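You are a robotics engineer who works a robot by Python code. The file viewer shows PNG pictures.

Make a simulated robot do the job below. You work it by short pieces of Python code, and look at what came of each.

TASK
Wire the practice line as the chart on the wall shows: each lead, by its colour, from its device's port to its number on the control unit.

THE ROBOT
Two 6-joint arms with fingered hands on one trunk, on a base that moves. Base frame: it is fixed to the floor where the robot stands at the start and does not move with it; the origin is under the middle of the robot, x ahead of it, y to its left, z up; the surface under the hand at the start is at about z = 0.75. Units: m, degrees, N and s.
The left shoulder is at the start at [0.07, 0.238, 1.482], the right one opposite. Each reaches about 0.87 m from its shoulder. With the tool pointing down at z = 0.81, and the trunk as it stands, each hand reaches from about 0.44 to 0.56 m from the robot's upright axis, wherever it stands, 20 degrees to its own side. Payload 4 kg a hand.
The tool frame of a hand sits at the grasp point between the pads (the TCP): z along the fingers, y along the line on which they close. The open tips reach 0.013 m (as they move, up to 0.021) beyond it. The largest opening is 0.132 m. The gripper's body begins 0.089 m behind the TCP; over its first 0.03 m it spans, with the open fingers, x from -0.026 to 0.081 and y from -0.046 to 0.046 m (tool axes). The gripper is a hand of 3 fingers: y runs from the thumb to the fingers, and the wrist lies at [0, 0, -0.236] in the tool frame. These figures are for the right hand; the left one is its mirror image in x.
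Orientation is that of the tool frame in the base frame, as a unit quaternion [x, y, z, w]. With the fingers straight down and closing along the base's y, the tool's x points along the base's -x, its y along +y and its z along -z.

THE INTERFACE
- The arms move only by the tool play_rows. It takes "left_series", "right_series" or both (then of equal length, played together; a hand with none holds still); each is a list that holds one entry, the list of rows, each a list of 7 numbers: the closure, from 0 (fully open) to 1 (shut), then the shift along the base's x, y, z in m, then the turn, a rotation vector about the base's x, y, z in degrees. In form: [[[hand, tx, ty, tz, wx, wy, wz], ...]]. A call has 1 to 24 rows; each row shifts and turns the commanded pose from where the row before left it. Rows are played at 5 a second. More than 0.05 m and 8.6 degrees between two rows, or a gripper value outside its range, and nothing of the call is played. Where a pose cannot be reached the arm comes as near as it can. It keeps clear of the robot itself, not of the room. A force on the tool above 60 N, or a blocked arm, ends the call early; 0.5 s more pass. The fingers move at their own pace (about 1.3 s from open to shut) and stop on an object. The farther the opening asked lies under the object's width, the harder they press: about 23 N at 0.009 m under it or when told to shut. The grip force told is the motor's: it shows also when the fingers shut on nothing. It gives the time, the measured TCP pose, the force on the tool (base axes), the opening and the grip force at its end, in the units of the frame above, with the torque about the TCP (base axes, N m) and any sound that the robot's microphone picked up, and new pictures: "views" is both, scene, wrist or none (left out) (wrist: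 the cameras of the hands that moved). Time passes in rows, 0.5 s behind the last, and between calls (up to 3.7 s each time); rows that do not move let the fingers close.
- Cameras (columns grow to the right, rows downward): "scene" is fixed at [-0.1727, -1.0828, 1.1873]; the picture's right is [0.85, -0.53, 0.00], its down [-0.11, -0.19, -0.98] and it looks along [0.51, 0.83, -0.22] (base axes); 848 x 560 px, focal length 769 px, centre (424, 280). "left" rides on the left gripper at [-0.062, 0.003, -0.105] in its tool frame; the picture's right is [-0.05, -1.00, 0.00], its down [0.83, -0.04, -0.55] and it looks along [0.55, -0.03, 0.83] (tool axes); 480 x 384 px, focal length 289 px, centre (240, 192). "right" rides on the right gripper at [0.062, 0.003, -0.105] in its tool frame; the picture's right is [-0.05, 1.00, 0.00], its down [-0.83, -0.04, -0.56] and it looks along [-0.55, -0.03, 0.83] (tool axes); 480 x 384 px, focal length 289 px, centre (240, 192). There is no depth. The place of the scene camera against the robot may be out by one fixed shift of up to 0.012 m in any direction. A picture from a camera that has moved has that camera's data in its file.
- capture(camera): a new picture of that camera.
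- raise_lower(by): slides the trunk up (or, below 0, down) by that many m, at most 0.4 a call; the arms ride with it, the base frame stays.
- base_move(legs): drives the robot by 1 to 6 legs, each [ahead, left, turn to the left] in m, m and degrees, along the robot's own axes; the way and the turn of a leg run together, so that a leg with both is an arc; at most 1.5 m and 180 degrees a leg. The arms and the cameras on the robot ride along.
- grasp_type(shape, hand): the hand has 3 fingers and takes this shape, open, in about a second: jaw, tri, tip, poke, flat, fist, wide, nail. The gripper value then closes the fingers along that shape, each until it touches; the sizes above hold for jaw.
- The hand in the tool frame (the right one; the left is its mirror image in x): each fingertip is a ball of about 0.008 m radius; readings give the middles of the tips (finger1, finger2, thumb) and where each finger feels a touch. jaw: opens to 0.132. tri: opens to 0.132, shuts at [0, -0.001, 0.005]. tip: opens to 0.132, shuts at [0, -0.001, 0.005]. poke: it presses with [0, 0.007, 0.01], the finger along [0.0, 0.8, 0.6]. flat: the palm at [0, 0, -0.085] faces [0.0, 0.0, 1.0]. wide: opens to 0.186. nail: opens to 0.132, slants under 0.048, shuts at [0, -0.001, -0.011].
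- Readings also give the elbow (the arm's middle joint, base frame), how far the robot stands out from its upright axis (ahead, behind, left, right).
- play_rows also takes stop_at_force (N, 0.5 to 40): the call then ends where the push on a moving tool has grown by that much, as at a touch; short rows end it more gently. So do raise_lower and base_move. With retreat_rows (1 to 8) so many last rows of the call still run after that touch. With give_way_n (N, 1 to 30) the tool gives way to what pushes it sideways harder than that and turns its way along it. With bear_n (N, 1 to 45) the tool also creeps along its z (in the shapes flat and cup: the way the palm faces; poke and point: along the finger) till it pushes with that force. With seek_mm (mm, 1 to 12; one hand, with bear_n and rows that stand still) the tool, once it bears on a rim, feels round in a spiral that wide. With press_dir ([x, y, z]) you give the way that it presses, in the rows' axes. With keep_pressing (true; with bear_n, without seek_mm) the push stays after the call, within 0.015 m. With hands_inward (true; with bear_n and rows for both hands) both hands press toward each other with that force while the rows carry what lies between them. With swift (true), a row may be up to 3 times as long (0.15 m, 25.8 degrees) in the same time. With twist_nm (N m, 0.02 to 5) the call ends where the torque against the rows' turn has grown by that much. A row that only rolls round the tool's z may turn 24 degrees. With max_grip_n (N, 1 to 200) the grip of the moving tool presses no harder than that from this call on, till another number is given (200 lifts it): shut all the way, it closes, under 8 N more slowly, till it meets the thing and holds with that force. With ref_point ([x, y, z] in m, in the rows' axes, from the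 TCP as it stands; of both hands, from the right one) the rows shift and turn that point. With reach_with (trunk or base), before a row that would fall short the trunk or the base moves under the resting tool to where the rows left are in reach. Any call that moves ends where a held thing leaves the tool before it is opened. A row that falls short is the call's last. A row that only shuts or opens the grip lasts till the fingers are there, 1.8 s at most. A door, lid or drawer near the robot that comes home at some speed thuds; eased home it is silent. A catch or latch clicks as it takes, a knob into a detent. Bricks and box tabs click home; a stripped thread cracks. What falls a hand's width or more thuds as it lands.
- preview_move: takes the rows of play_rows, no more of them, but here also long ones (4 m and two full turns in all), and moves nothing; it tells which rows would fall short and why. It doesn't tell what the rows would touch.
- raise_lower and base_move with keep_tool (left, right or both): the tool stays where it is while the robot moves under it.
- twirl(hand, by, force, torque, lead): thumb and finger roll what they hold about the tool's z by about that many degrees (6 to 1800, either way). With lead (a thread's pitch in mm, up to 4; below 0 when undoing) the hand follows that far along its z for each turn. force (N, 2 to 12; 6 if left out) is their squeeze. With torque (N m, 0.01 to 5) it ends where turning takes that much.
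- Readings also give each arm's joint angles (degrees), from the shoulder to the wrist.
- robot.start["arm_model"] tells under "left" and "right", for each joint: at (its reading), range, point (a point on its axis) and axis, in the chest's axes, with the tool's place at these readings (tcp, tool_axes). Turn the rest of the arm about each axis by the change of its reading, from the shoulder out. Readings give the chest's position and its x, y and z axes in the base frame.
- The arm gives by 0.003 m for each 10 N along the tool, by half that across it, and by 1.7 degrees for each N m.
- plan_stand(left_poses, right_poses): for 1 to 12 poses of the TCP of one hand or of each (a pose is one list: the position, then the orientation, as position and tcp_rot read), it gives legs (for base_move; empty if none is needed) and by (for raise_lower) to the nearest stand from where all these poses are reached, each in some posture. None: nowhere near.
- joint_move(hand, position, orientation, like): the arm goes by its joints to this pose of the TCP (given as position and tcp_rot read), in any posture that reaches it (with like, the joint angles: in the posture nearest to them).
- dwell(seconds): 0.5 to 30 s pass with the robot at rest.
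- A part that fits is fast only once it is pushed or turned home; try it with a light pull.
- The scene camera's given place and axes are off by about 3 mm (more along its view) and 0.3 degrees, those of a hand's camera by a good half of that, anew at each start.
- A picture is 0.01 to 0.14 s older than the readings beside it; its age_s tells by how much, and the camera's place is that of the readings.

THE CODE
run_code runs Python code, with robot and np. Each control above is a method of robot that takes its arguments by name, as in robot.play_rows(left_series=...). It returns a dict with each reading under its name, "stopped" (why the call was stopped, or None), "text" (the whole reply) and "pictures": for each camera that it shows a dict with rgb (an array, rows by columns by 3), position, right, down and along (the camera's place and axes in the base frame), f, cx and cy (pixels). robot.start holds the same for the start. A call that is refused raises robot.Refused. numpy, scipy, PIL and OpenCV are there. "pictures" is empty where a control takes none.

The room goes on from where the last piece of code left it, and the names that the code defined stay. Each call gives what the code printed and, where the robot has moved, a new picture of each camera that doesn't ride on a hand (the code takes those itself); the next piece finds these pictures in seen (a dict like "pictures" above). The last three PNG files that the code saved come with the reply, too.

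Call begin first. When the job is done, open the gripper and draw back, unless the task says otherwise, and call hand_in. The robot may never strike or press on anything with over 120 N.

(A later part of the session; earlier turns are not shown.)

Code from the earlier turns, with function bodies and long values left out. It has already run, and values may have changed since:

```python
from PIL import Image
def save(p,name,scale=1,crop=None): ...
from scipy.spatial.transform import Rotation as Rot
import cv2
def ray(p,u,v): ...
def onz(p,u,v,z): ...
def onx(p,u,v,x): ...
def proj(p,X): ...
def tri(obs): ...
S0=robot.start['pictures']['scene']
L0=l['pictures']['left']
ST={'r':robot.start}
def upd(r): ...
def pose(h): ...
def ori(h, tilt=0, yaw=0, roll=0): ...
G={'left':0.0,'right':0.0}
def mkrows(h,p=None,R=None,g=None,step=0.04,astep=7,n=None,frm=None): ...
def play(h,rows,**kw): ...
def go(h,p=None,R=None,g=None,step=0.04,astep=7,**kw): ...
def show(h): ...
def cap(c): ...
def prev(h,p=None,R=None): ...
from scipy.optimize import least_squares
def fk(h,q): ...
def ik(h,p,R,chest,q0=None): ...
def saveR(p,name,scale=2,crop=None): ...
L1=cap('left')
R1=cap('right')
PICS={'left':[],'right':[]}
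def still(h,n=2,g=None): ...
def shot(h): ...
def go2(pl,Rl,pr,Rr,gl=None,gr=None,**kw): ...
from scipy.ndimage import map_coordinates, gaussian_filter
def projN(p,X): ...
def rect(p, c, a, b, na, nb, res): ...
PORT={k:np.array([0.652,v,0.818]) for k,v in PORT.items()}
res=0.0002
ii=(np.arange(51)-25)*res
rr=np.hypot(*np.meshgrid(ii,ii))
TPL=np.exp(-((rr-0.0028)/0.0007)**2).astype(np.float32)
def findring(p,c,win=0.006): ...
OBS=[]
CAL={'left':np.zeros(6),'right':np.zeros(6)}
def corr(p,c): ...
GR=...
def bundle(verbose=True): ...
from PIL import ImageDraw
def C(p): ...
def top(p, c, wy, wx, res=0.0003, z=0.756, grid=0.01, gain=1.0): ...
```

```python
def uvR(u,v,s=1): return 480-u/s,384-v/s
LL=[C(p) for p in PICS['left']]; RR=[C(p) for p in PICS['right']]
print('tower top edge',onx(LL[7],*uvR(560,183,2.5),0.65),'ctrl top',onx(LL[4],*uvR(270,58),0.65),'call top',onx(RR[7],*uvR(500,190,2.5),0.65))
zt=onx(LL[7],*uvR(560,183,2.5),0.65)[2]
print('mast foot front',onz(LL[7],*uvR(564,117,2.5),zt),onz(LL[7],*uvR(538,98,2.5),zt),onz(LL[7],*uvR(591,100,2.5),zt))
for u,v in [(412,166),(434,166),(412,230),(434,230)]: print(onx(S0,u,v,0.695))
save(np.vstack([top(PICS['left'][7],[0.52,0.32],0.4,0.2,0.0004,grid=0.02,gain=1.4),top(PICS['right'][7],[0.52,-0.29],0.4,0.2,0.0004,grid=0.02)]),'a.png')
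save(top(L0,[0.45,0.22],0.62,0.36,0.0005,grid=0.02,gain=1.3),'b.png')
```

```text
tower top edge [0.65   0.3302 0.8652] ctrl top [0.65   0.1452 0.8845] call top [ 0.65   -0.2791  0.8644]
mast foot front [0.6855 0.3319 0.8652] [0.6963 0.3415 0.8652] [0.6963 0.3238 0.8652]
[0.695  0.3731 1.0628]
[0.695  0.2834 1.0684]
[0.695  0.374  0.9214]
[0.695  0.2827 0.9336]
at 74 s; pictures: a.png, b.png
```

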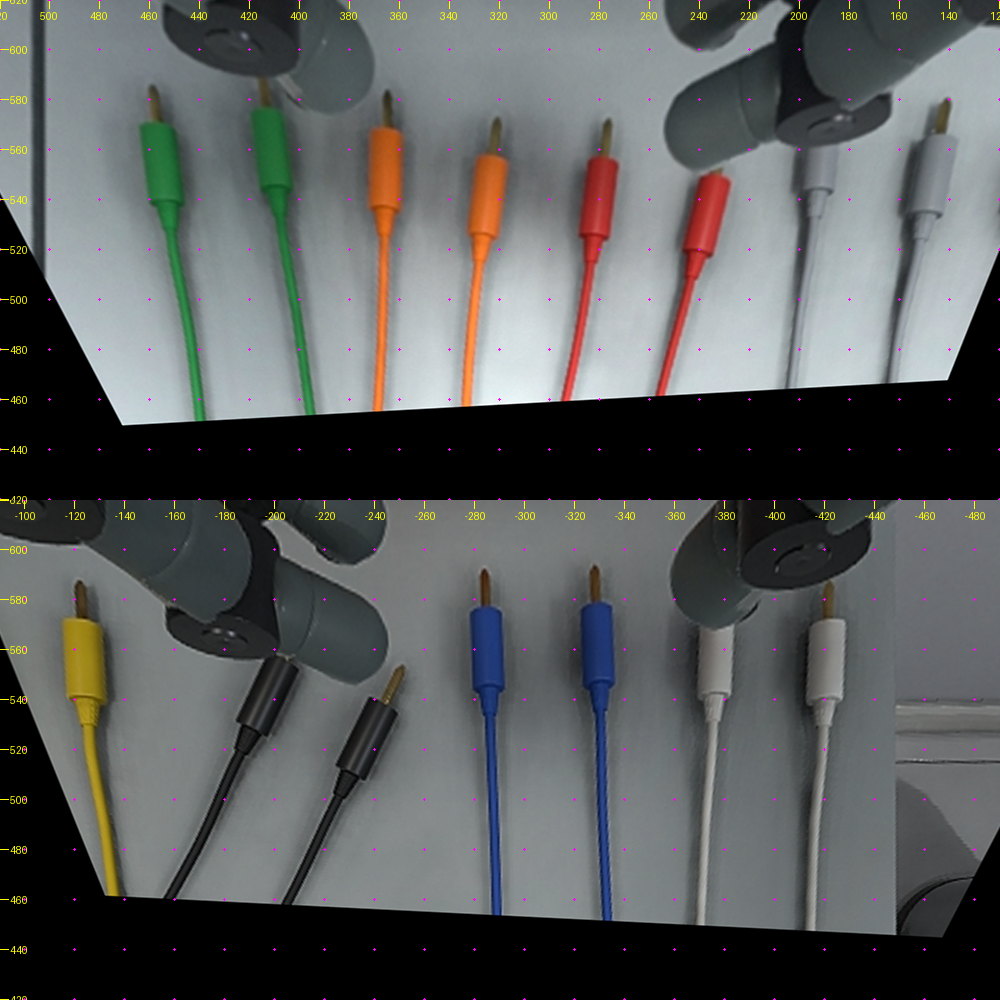

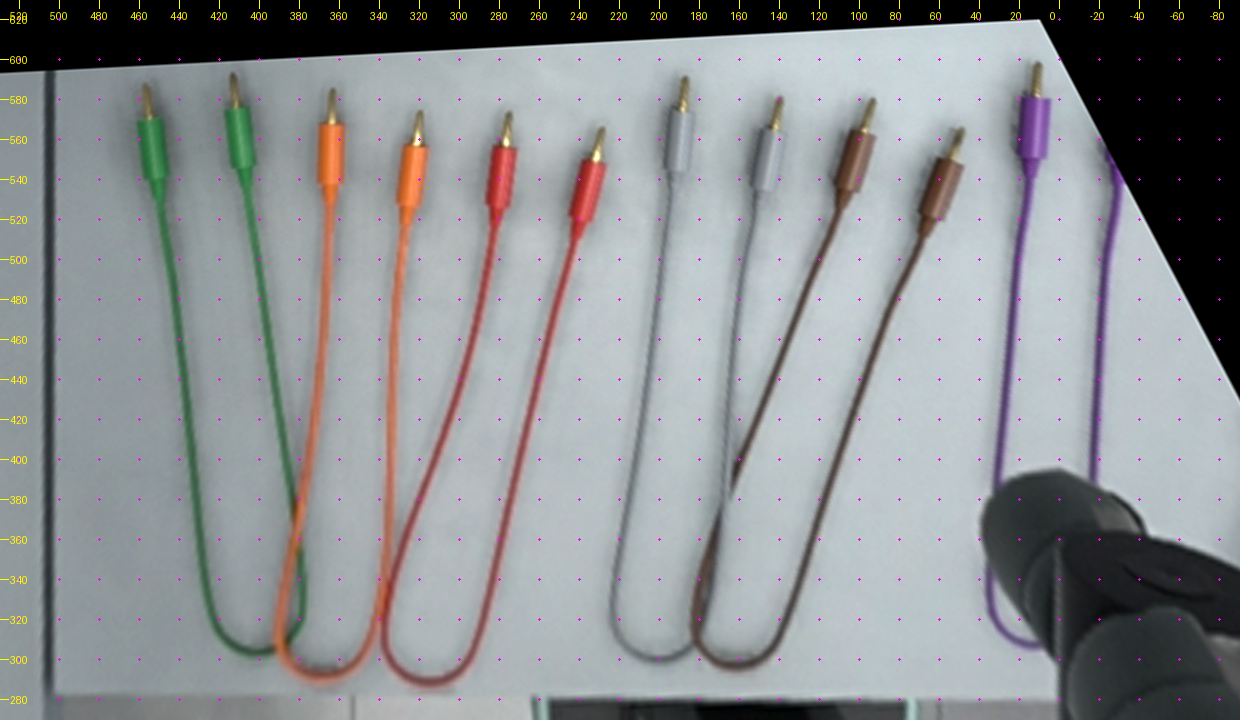

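```python
from scipy.optimize import minimize
DIM=dict(pin=0.018,body=0.031,r=0.00625)
def axis_of(yaw,pitch):
    y,p=np.radians([yaw,pitch]); return np.array([np.cos(y)*np.cos(p),np.sin(y)*np.cos(p),np.sin(p)])
def outline(p,tip,a,dim=DIM,rear=True):
    # list of 3d polylines of the plug's visible outline
    v=tip-a*0.03-p['position']; v/=np.linalg.norm(v)
    n=np.cross(a,v); n/=np.linalg.norm(n); m=np.cross(n,a); m*=-np.sign(m@v)   # m: toward camera
    P,B,r=dim['pin'],dim['body'],dim['r']; out=[]
    back=(a@v)>0   # camera looks from behind
    hid=r*abs(a@v)/max(0.2,abs(m@v)) if back else 0
    s=np.linspace(0.004,max(0.006,P-hid-0.001),8)
    for sg in (1,-1):
        out.append(tip-s[:,None]*a+sg*0.002*n)
        s2=np.linspace(P+0.001,P+B-0.001,20); out.append(tip-s2[:,None]*a+sg*r*n)
    tp=np.array([(0.0035,-0.0019),(0.002,-0.0014),(0.0007,-0.0008),(0,-0.0003),(0,0.0003),(0.0007,0.0008),(0.002,0.0014),(0.0035,0.0019)])
    out.append(tip-tp[:,:1]*a+tp[:,1:]*n)
    t=np.radians(np.linspace(-70,70,12))
    out.append(tip-P*a+r*(np.sin(t)[:,None]*n+(1 if back else -1)*np.cos(t)[:,None]*m))
    if rear:
        out.append(tip-(P+B)*a+r*(np.sin(t)[:,None]*n+np.cos(t)[:,None]*m))
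    return out
def prep(p,sig=0.7):
    im=p['rgb'].astype(np.float32); im=np.sqrt(im+8)*12
    return [gaussian_filter(im[...,c],sig) for c in range(3)]
def escore(p,ch,lines):
    U=[];N=[]
    for L in lines:
        u,v=projN(p,L); uv=np.c_[u,v]; t=np.gradient(uv,axis=0); t/=np.linalg.norm(t,axis=1)[:,None]+1e-9
        U.append(uv-0.5);N.append(np.c_[-t[:,1],t[:,0]])
    U=np.vstack(U);N=np.vstack(N); A=U+0.8*N;B=U-0.8*N
    d=np.array([map_coordinates(c,[A[:,1],A[:,0]],order=1,mode='nearest')-map_coordinates(c,[B[:,1],B[:,0]],order=1,mode='nearest') for c in ch])
    mu=d.mean(0); e=np.sqrt(mu**2+4*((d-mu)**2).sum(0))
    return np.sqrt(e+4).mean()
def fitlying(ps,x,y,yaw,win=0.004,wyaw=8,z=0.7562,dim=DIM):
    ps=[C(p) for p in ps]; chs=[prep(p) for p in ps]; ch2=[prep(p,1.3) for p in ps]
    def geo(q):
        a=axis_of(q[2],0); return np.array([q[0]/1000,q[1]/1000,z])+a*0.033,a
    def f(q,cs): t,a=geo(q); return -np.mean([escore(p,c,outline(p,t,a,dim)) for p,c in zip(ps,cs)])
    c0=np.array([x,y,0])-axis_of(yaw,0)*0.033
    cand=[(f(q,ch2),q) for q in [(c0[0]*1000+dx,c0[1]*1000+dy,yaw+dw) for dx in np.arange(-win,win+1e-6,0.002)*1000 for dy in np.arange(-win,win+1e-6,0.001)*1000 for dw in np.arange(-wyaw,wyaw+1,4)]]
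    cand.sort(key=lambda t:t[0]); best=None
    for _,q in cand[:3]:
        s=minimize(f,q,args=(chs,),method='Nelder-Mead',options=dict(initial_simplex=np.vstack([q,q+np.diag([1,0.5,2])]),xatol=0.03,fatol=1e-3))
        if best is None or s.fun<best.fun: best=s
    t,a=geo(best.x); return t,best.x[2],-best.fun
def overlay(p,tip,a,half=45,scale=5,extra=(),cen=None,gain=1.3):
    p=C(p); c=proj(p,tip-a*0.025 if cen is None else cen); x0,y0=int(c[0]-half),int(c[1]-half)
    im=Image.fromarray(np.clip(p['rgb']*gain,0,255).astype(np.uint8)).crop((x0,y0,x0+2*half,y0+2*half)).resize((int(2*half*scale),)*2,Image.BICUBIC); d=ImageDraw.Draw(im)
    for L in outline(p,tip,a):
        u,v=projN(p,L)
        for uu,vv in zip((u-x0)*scale,(v-y0)*scale): d.ellipse([uu-1,vv-1,uu+1,vv+1],fill=(255,0,255))
    for X in extra:
        uu,vv=(proj(p,X)-[x0,y0])*scale; d.line([uu-5,vv,uu+5,vv],fill=(0,255,255)); d.line([uu,vv-5,uu,vv+5],fill=(0,255,255))
    im=np.array(im)
    return im[::-1,::-1] if 'hand' in p else im
ims=[]
for (x,y) in [(0.593,-0.2825),(0.594,-0.3265),(0.589,-0.376)]:
    for i in (0,1):
        t,yw,s=fitlying([PICS['right'][i]],x,y,0); print(t,round(yw,1),round(s,2)); ims.append(overlay(PICS['right'][i],t,axis_of(yw,0),55,4))
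save(np.vstack([np.hstack(ims[0::2]),np.hstack(ims[1::2])]),'a.png')
ps=[C(PICS['right'][i]) for i in (0,1)]; chs=[prep(p) for p in ps]
for x,y in [(0.589,-0.376),(0.5875,-0.420)]:
    f=lambda q:-np.mean([escore(p,c,outline(p,q[:3]/1000,axis_of(q[3],0),dict(pin=q[4]/1000,body=q[5]/1000,r=q[6]/1000))) for p,c in zip(ps,chs)])
    q=np.array([x*1000,y*1000,756,-2,18,31,6.25]); s=minimize(f,q,method='Nelder-Mead',options=dict(initial_simplex=np.vstack([q,q+np.eye(7)*0.5]),maxfev=3000)); print(s.x)
```

```text
[ 0.5931 -0.2823  0.7562] 2.2 6.24
[ 0.592  -0.2825  0.7562] 3.3 5.65
[ 0.5946 -0.3264  0.7562] 2.1 5.91
[ 0.5939 -0.3267  0.7562] 2.3 6.06
[ 0.5892 -0.376   0.7562] -2.1 5.12
[ 0.5895 -0.3764  0.7562] -2.3 5.29
[ 589.4649 -376.2785  755.433    -2.3118   17.8455   30.2731    6.3031]
[ 587.8177 -420.4294  755.2151   -2.3713   18.0853   30.288     6.3501]
at 74 s; pictures: a.png
```

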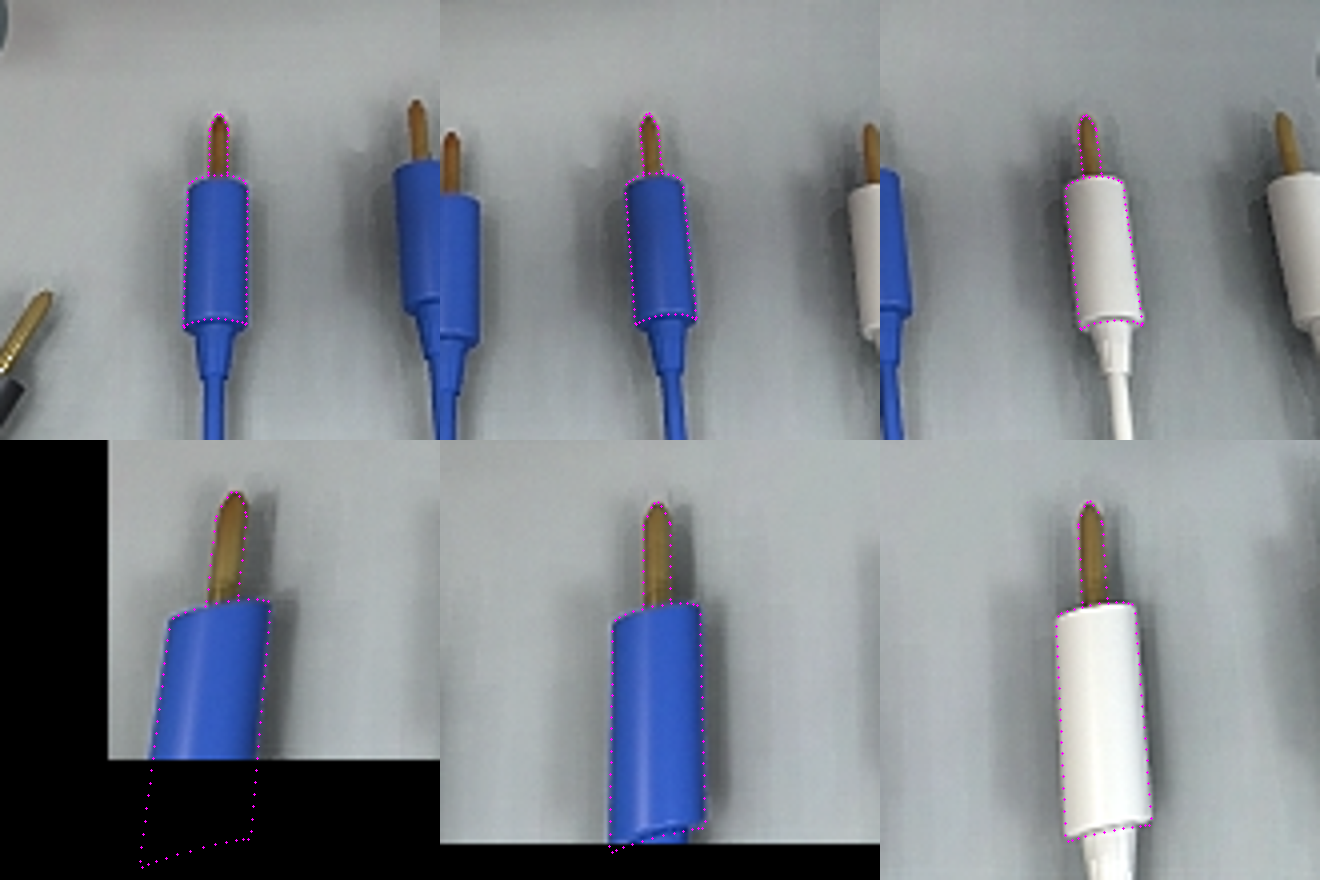

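```python
DIM.update(pin=0.018,body=0.030,r=0.0062)
go2([0.54,0.27,0.87],ori('left'),[0.50,-0.30,0.88],ori('right'),0.6,0.6)
show('left');show('right')
def basey(y,x=0.0,**kw):
    bx,by,bh=ST['r']['robot x, y, heading']
    d=Rot.from_euler('z',-bh,degrees=True).apply([x-bx,y-by,0])
    r=upd(robot.base_move(legs=[[float(d[0]),float(d[1]),float(-bh)]],**kw))
    print('base',r['robot x, y, heading'],r['stopped']); return r
basey(-0.12); show('left');show('right')
p=shot('left'); saveR(p,'l.png')
def ringcheck(p,quiet=False):
    q=C(p); o={}
    for k,c in PORT.items():
        if (c-q['position'])@q['along']<0.05: continue
        X,s=findring(q,c)
        if s>0.8: o[k]=X-c
    if not quiet: print({k:np.round(v[1:]*1000,1).tolist() for k,v in o.items()})
    return o
ringcheck(p)
print(fitlying([p],0.581,0.140,-10))
```

```text
left p [0.541  0.2693 0.8702] F [0.4, -0.3, 0.3] T [0.01, 0.02, 0.01] w 0.0485 gf 0.1 J [24.3, 4.6, 0.0, 84.7, 4.1, -108.5, -90.4]
right p [ 0.4988 -0.3001  0.8822] F [-0.1, 0.1, 0.1] T [0.02, 0.01, -0.04] w 0.0513 gf 0.1 J [17.8, 11.4, 0.0, 95.7, 11.9, -113.3, -88.9]
base [0.0038, -0.1223, 0.2] None
left p [0.5424 0.1501 0.8675] F [-1.2, -0.5, 0.6] T [-0.01, 0.01, 0.01] w 0.0526 gf 0.0 J [24.7, 4.5, 0.0, 84.1, 3.8, -108.7, -90.5]
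right p [ 0.5023 -0.4211  0.8819] F [0.9, 0.6, 0.7] T [0.01, 0.01, -0.02] w 0.0532 gf 0.1 J [17.9, 11.3, 0.0, 95.6, 11.8, -113.3, -88.9]
{'1': [0.0, 1.7], '2': [0.2, 1.7], '3': [0.3, 1.6], '4': [0.5, 1.7]}
(array([0.5831, 0.143 , 0.7562]), np.float64(-9.873835496462931), np.float64(3.4777326583862305))
at 77 s; pictures: scene, l.png
```

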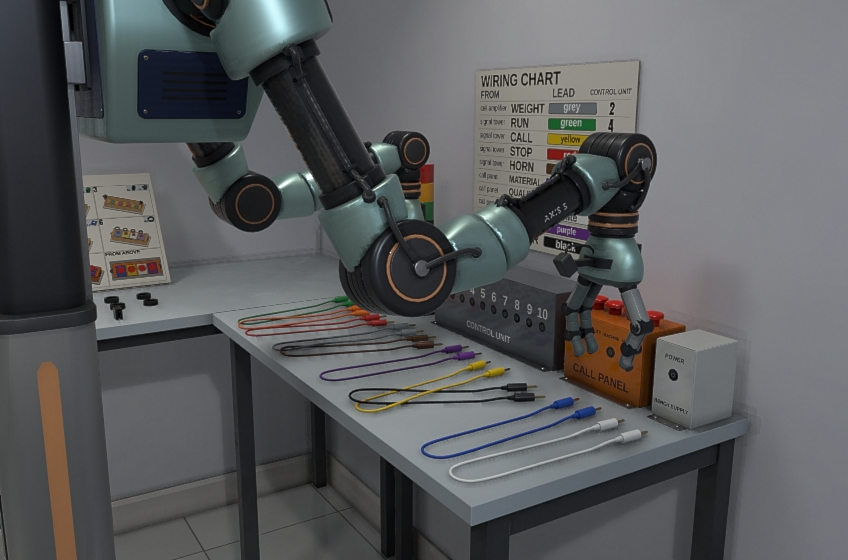

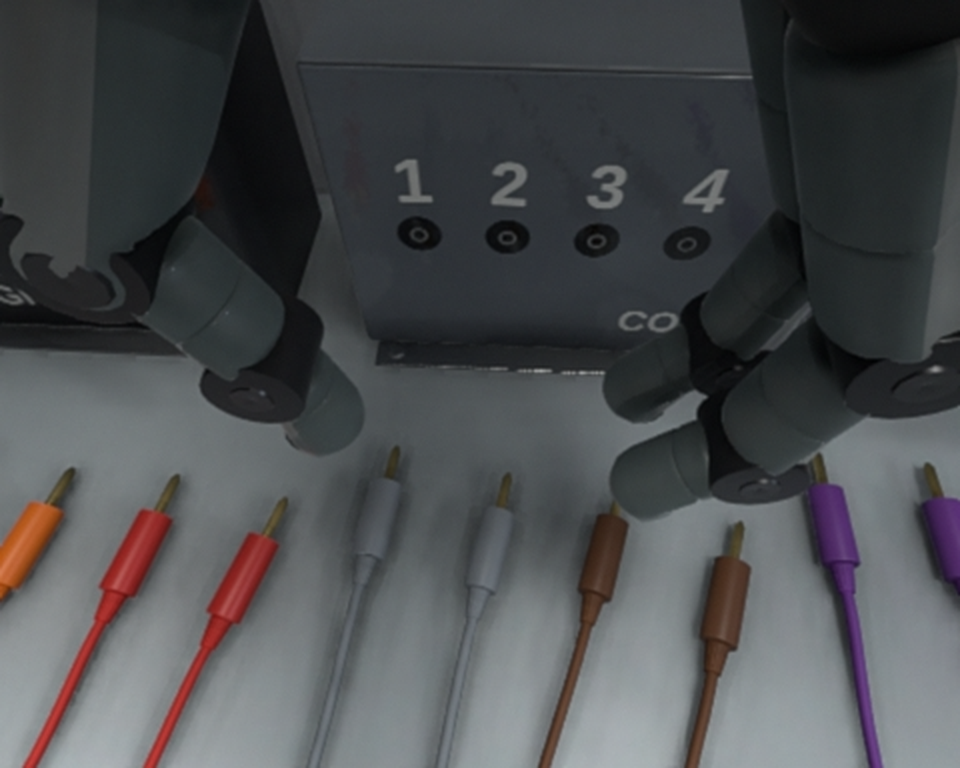

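```python
MOUNT={}
for h in PICS:
    ts=[];Rs=[]
    for q in PICS[h][:7]:
        ts.append(q['R'].inv().apply(q['position']-q['tcp'])); Rs.append((q['R'].inv()*Rot.from_matrix(np.array([q['right'],q['down'],q['along']]).T)).as_quat())
    MOUNT[h]=(np.mean(ts,0),Rot.from_quat(Rs).mean()); print(h,np.mean(ts,0),np.std(ts,0))
def toolpose(p):
    t,R=MOUNT[p['hand']]; Rt=Rot.from_matrix(np.array([p['right'],p['down'],p['along']]).T)*R.inv()
    return p['position']-Rt.apply(t),Rt
h='left'; tip=np.array([0.5815,0.142,0.756]); yaw=-10; BACK=0.042
c=tip-axis_of(yaw,0)*BACK
go(h,[c[0],c[1],0.80],ori(h,0,yaw),g=0.8)
p=shot(h); show(h); print(ST['r'][h+'_fingertips'])
tip,yaw,s=fitlying([p],*tip[:2],yaw); print(tip,yaw,s,toolpose(p)[0])
saveR(p,'l.png'); save(overlay(p,tip,axis_of(yaw,0),60,5),'a.png')
```

```text
left [-0.0619  0.0034 -0.1036] [0.0008 0.0009 0.0007]
right [ 0.0622  0.0031 -0.105 ] [0.0004 0.0008 0.0011]
left p [0.5397 0.1479 0.8022] F [-0.2, -0.7, -0.3] T [0.02, 0.01, 0.01] w 0.0258 gf 0.1 J [22.4, 4.0, 0.0, 75.2, 3.6, -97.6, -101.3]
[[-0.0118, 0.0219, 0.0055], [0.0121, 0.0209, 0.005], [0.0005, -0.0226, 0.004]]
[0.5811 0.1422 0.7562] -10.863080616788444 3.6806390285491943 [0.5389 0.1478 0.8025]
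at 79 s; pictures: scene, l.png, a.png
```

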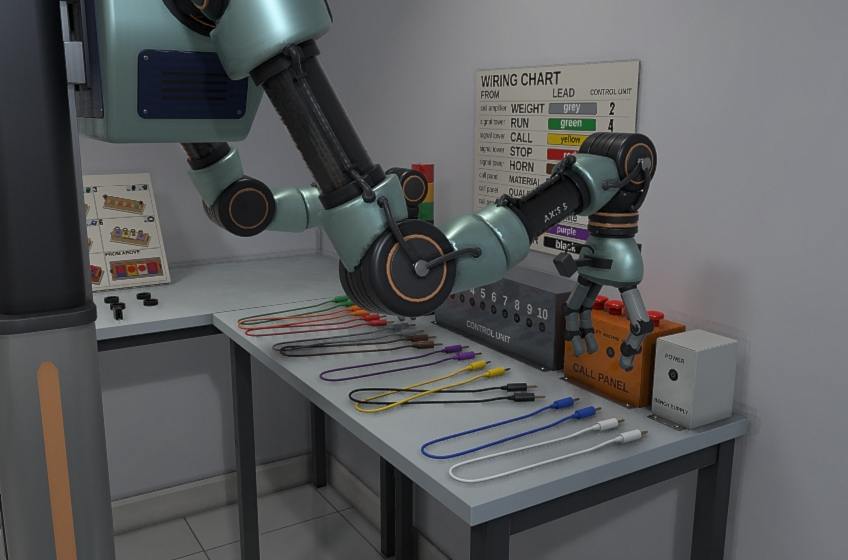

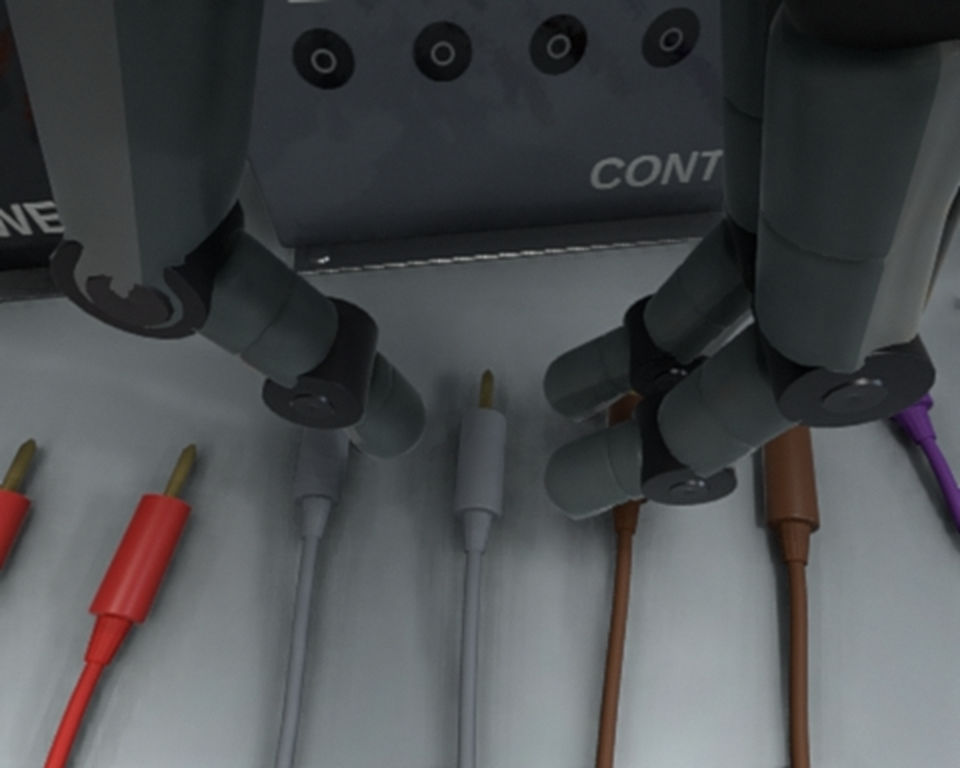

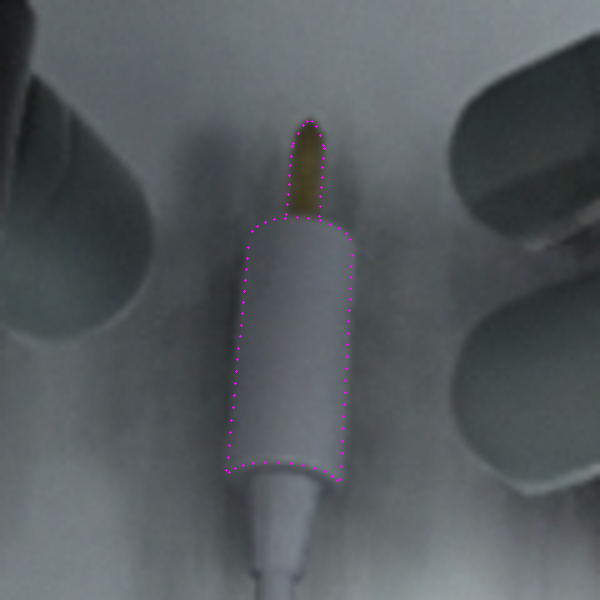

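```python
MOUNT['left']=(np.array([-0.062,0.003,-0.1045]),MOUNT['left'][1]);MOUNT['right']=(np.array([0.062,0.003,-0.105]),MOUNT['right'][1])
def look(h):
    p=cap(h); p['hand']=h; p['tcp'],p['R']=toolpose(p); return p
def rel(h,d,rv=(0,0,0),g=None,n=None,step=0.03,**kw):
    d=np.array(d,float);rv=np.array(rv,float)
    if n is None: n=int(max(1,np.ceil(np.linalg.norm(d)/step),np.ceil(np.linalg.norm(rv)/7)))
    gg=G[h] if g is None else g
    return play(h,[[float(gg),*map(float,d/n),*map(float,rv/n)]]*n,**kw)
p=look(h); c=tip-axis_of(yaw,0)*BACK
rv=(ori(h,0,yaw)*p['R'].inv()).as_rotvec(degrees=True); print(rv)
rel(h,np.array([c[0],c[1],0.770])-p['tcp'],rv,g=0.82,step=0.012)
still(h,2); show(h); print(look(h)['tcp'])
r=rel(h,[0,0,-0.012],n=16,stop_at_force=2.0); print(r['text'])
p=look(h); print(p['tcp']); saveR(p,'l.png')
t2,y2,s=fitlying([p],*tip[:2],yaw,win=0.002,wyaw=4); print(t2,y2,s,p['R'].inv().apply(t2-p['tcp']))
```

```text
[-0.102  -0.1231 -0.764 ]
left p [0.5405 0.1512 0.771 ] F [-0.1, -0.4, -1.2] T [0.0, 0.01, -0.01] w 0.0242 gf 0.1 J [22.5, 4.4, 0.0, 69.3, 4.2, -91.5, -102.3]
[0.5413 0.1523 0.771 ]
STOPPED stopped in row 10 (left hand): the force on the tool changed by as much as was asked; the commanded pose now lies on the row's line, as far along as the tool got
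time: 82.4
left_position: [0.5428, 0.1508, 0.7647]
left_tcp_rot: [0.996, -0.094, 0.001, 0.001]
left_ft_force: [-1.0, 0.2, 0.9]
left_torque: [-0.02, 0.03, 0.0]
left_gripper_width: 0.0238
left_gripper_force: 0.0
left_shape: jaw
left_fingertips: [[-0.0117, 0.02, 0.0054], [0.0123, 0.0208, 0.0051], [-0.0003, -0.0206, 0.0048]]
left_joint angles: [22.8, 4.2, 0.0, 67.7, 4.0, -90.3, -102.3]
left_elbow: [0.2219, 0.143, 1.0281]
right_position: [0.5024, -0.4213, 0.8817]
right_tcp_rot: [-0.001, 1.0, 0.001, 0.0]
right_ft_force: [0.0, -0.7, -0.1]
right_torque: [-0.03, -0.02, -0.02]
right_gripper_width: 0.0532
right_gripper_force: 0.1
right_shape: jaw
right_fingertips: [[0.0122, 0.0336, 0.0052], [-0.0116, 0.0342, 0.0054], [0.0001, -0.0346, 0.0041]]
right_joint angles: [17.9, 11.2, 0.0, 95.6, 11.7, -113.3, -88.9]
right_elbow: [0.1962, -0.4211, 1.0247]
left joints allow a turn about the tool's z of: [70.0, -270.0]
trunk travel left (down, up): [-0.758, 0.182]
robot x, y, heading: [0.0038, -0.1222, 0.2]
stands out: [0.578, 0.235, 0.336, 0.371]
chest position: [0.0054, -0.1203, 1.3133]
chest axes: [[1.0, 0.0008, -0.0026], [-0.0008, 1.0, 0.0002], [0.0026, -0.0002, 1.0]]
stopped in row 10 (left hand): the force on the tool changed by as much as was asked; the commanded pose now lies on the row's line, as far along as the tool got
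[0.5418 0.1527 0.7638]
[0.5821 0.1442 0.7562] -11.291392657098832 3.411057949066162 [0.0411 0.0009 0.0076]
at 82 s; pictures: scene, l.png
```

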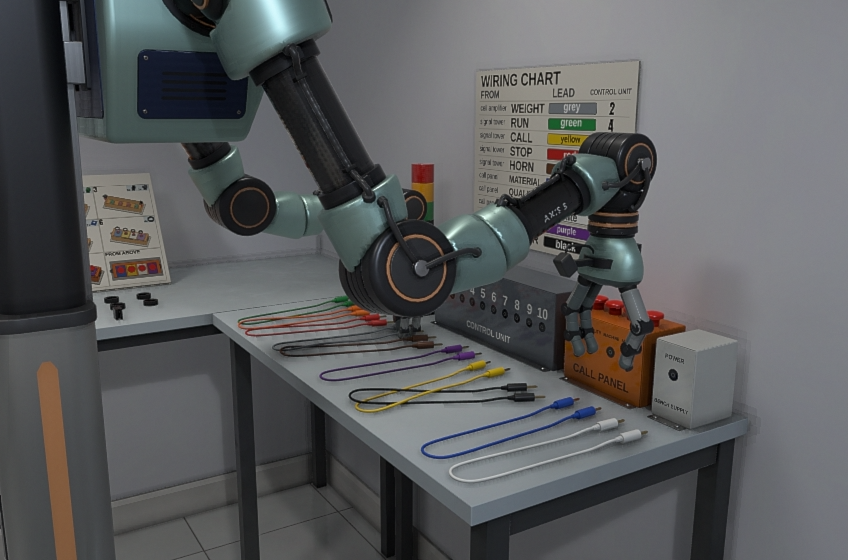

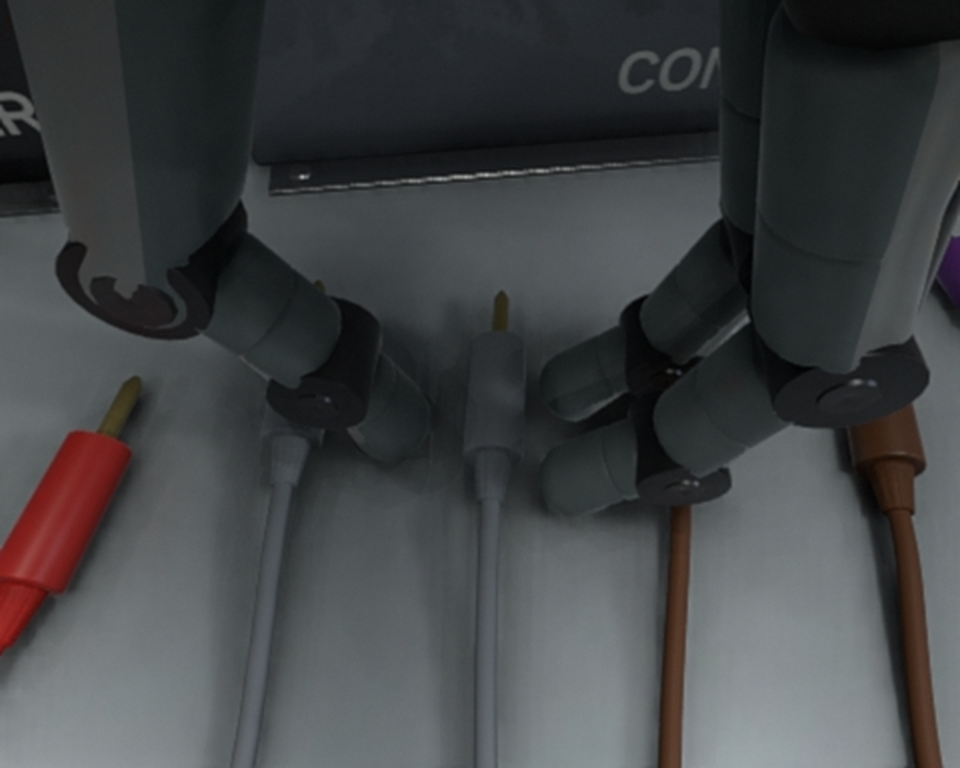

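```python
rel(h,p['R'].apply([0,0.001,0]),n=1)
r=play(h,[[1.0,0,0,0,0,0,0]]*2,max_grip_n=14); print(r['text'].split('right_position')[0]); print(r['text'][-300:])
p1=look(h)
rel(h,[0,0,0.024],n=4); r=still(h,2); print(r['text'].split('right_position')[0])
p2=look(h)
save(np.hstack([p1['rgb'][::-1,::-1][110:300,150:350],p2['rgb'][::-1,::-1][110:300,150:350]]),'l.png',3.5)
```

```text
time: 84.1
left_position: [0.5424, 0.1504, 0.765]
left_tcp_rot: [0.996, -0.094, 0.002, 0.001]
left_ft_force: [0.2, 0.0, 1.6]
left_mean force: [0.1, -0.07, 0.65]
left_torque: [0.03, 0.04, -0.01]
left_gripper_width: 0.006
left_gripper_force: 13.7
left_shape: jaw
left_fingertips: [[-0.0116, 0.01, 0.0042], [0.0121, 0.0113, 0.0046], [0.0003, -0.012, 0.0036]]
left_touch: [[-0.0109, 0.0057, 0.0066], [0.011, 0.0066, 0.0079], [0.0002, -0.0043, 0.006]]
left_joint angles: [22.7, 4.2, 0.0, 67.9, 4.0, -90.4, -102.3]
left_elbow: [0.2219, 0.143, 1.0281]

turn about the tool's z of: [70.0, -270.0]
trunk travel left (down, up): [-0.758, 0.182]
robot x, y, heading: [0.0038, -0.1222, 0.2]
stands out: [0.577, 0.235, 0.329, 0.372]
chest position: [0.0054, -0.1203, 1.3133]
chest axes: [[1.0, 0.0008, -0.0026], [-0.0008, 1.0, 0.0002], [0.0026, -0.0002, 1.0]]
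time: 86.0
left_position: [0.5409, 0.1506, 0.7877]
left_tcp_rot: [0.996, -0.094, 0.002, 0.001]
left_ft_force: [0.1, -0.1, -0.8]
left_mean force: [-0.05, -0.08, 0.05]
left_torque: [-0.03, 0.0, 0.03]
left_gripper_width: 0.0049
left_gripper_force: 5.9
left_shape: jaw
left_fingertips: [[-0.0116, 0.01, 0.0042], [0.0121, 0.0113, 0.0046], [-0.0001, -0.0104, 0.0044]]
left_touch: [[-0.0101, 0.0043, 0.0072], [0.0111, 0.0052, 0.008], [-0.0001, -0.0053, 0.0078]]
left_joint angles: [22.5, 4.3, 0.0, 72.4, 4.1, -94.6, -102.0]
left_elbow: [0.2223, 0.1409, 1.0277]
at 86 s; pictures: scene, l.png
```

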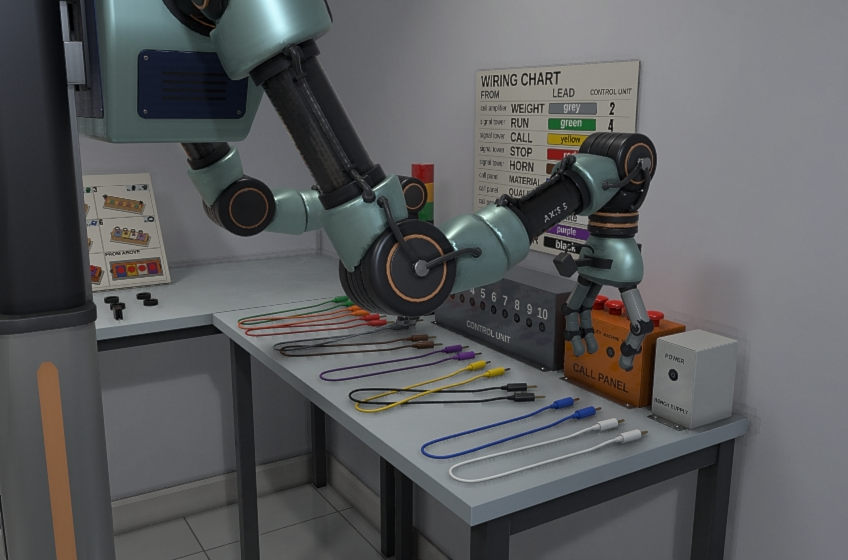

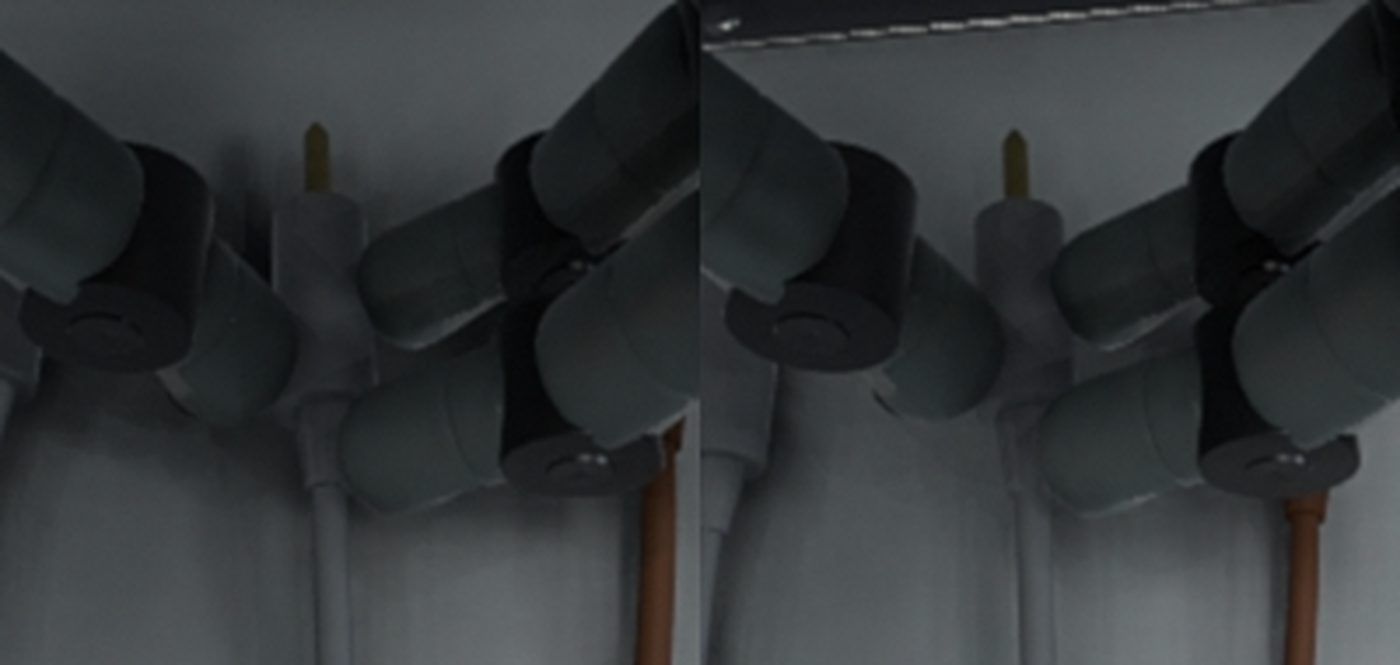

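```python
def sx(h): return 1 if h=='left' else -1      # tool x sign of 'forward'
def heldgeo(h,q):
    # q: forward distance of tip, lateral of body centre, depth of body centre (mm), yaw, pitch (deg); tool frame
    a=np.array([sx(h)*np.cos(np.radians(q[3]))*np.cos(np.radians(q[4])),np.sin(np.radians(q[3]))*np.cos(np.radians(q[4])),-np.sin(np.radians(q[4]))])
    c=np.array([sx(h)*(q[0]/1000-0.033),q[1]/1000,q[2]/1000]); return c+a*0.033,a
def fitheld(p,q0,sd=(1.5,2,2,5,6),w=0.02):
    h=p['hand']; pc=C(p); ch=prep(pc); ch2=prep(pc,1.3); q0=np.array(q0,float); sd=np.array(sd,float)
    def world(q):
        t,a=heldgeo(h,q); return p['tcp']+p['R'].apply(t),p['R'].apply(a)
    def f(q,c):
        t,a=world(q); L=outline(pc,t,a); L[1]=L[1][:9];L[3]=L[3][:9]; L[6]=L[6][3:-3]
        return -escore(pc,c,L)+w*(((q-q0)/sd)**2).sum()
    cand=[(f(q,ch2),q) for q in [q0+[dx,dy,0,dw,dp] for dx in (-2,0,2) for dy in (-2,-1,0,1,2) for dw in (-6,-3,0,3,6) for dp in (-4,0,4)]]
    cand.sort(key=lambda t:t[0]); best=None
    for _,q in cand[:4]:
        s=minimize(f,q,args=(ch,),method='Nelder-Mead',options=dict(initial_simplex=np.vstack([q,q+np.diag([1,0.5,1,2,2])]),xatol=0.03,fatol=1e-3,maxfev=1200))
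        if best is None or s.fun<best.fun: best=s
    t,a=world(best.x); return best.x,t,a,-best.fun
ims=[]
for pp in (p1,p2):
    q,t,a,s=fitheld(pp,[41,0,8.5,0,0]); print(q,t,a,s); ims.append(overlay(pp,t,a,55,4,gain=2))
rel(h,[0,0,0.04],n=4)
p=look(h); rv=(ori(h,0,0)*p['R'].inv()).as_rotvec(degrees=True)
rel(h,np.array([0.650-0.042-0.015,PORT['2'][1],0.8295])-p['tcp'],rv,step=0.012); still(h,2)
p=look(h); print(p['tcp']); q,t,a,s=fitheld(p,[41,0,9,0,0]); print(q,t,a,s); ims.append(overlay(p,t,a,55,4,gain=2,extra=[PORT['2']]))
ringcheck(p); print(ST['r']['text'].split('right_position')[0])
save(np.hstack(ims),'a.png'); saveR(p,'l.png')
```

```text
[41.5803 -2.7362  7.697  -3.2146  0.1265] [0.5831 0.1491 0.7565] [ 0.9915 -0.13    0.0039] 3.816379514591935
[41.2534 -2.0213  8.5623 -5.057  -0.4995] [0.5841 0.1479 0.7786] [ 0.9951 -0.0986 -0.0062] 4.006936308929713
STOPPED stopped in row 5 (left hand): the held thing left the tool; the commanded pose is now the measured one
[0.5781 0.1491 0.8298]
[39.8682  0.6296 10.749   4.9474 -2.9591] [0.6175 0.1435 0.8172] [ 0.9885 -0.1408 -0.056 ] 2.442987488468181
{'HORN': [-0.3, 1.9], '1': [-0.3, 1.8], '2': [-0.1, 1.7], '3': [0.1, 1.7]}
time: 89.7
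left_position: [0.5769, 0.1491, 0.8294]
left_tcp_rot: [1.0, -0.028, -0.002, -0.003]
left_ft_force: [0.0, 0.0, 0.0]
left_mean force: [0.17, 0.04, 0.08]
left_torque: [0.03, 0.0, 0.0]
left_gripper_width: 0.0003
left_gripper_force: 14.1
left_shape: jaw
left_fingertips: [[-0.0112, 0.0028, 0.0034], [0.0118, 0.0031, 0.0048], [0.0005, -0.0034, 0.0022]]
left_joint angles: [30.2, 3.8, 0.0, 68.2, 2.9, -98.4, -94.7]
left_elbow: [0.2586, 0.1382, 1.0518]
at 90 s; pictures: scene, a.png, l.png
```

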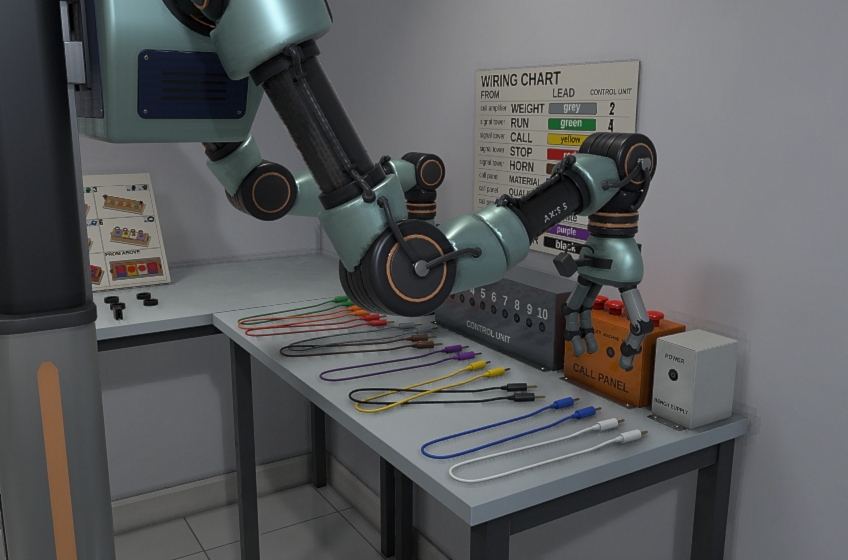

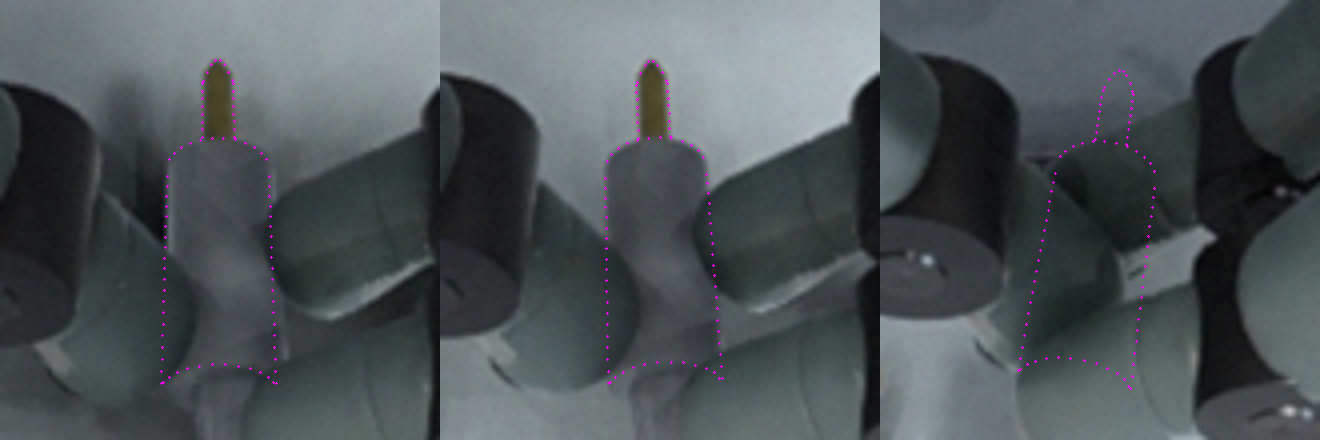

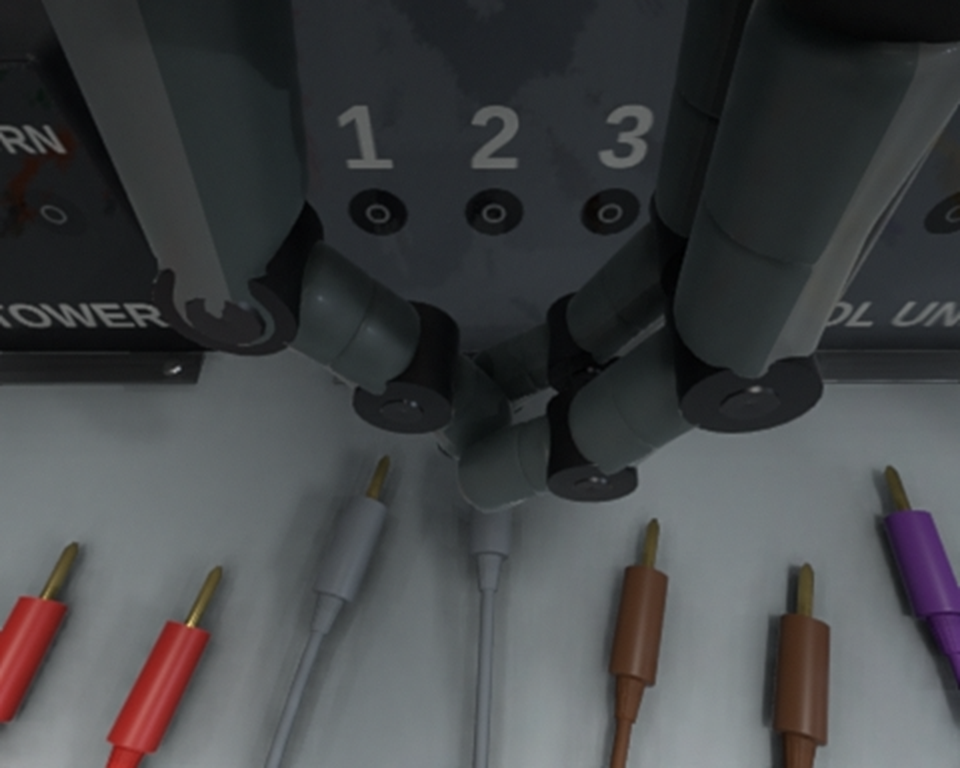

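```python
def T(h):
    r=ST['r']; return f"t={r['time']} p={np.array(r[h+'_position'])} F={r.get(h+'_mean force',r[h+'_ft_force'])} w={r[h+'_gripper_width']} gf={r[h+'_gripper_force']} tips={np.round(np.array(r[h+'_fingertips'])[:,1:]*1000,1).tolist()} touch={np.round(np.array(r[h+'_touch'],float)*1000,1).tolist() if r.get(h+'_touch') is not None and all(x is not None for x in r[h+'_touch']) else r.get(h+'_touch')}"
def goc(h,pos,R=None,g=None,step=0.03,**kw):
    # move, with the start pose taken from the camera's pose
    p=look(h); rv=np.zeros(3) if R is None else (R*p['R'].inv()).as_rotvec(degrees=True)
    return rel(h,np.array(pos)-p['tcp'],rv,g=g,step=step,**kw)
goc(h,[0.555,0.150,0.805],ori(h,0,-3),g=0.8); still(h,1)
p=look(h); g0=onz(C(p),*uvR(487,555,2),0.756)
im=top(p,[0.56,0.15],0.16,0.12,0.0002,gain=1.6); save(im,'a.png')
```

```text
at 93 s; pictures: scene, a.png
```

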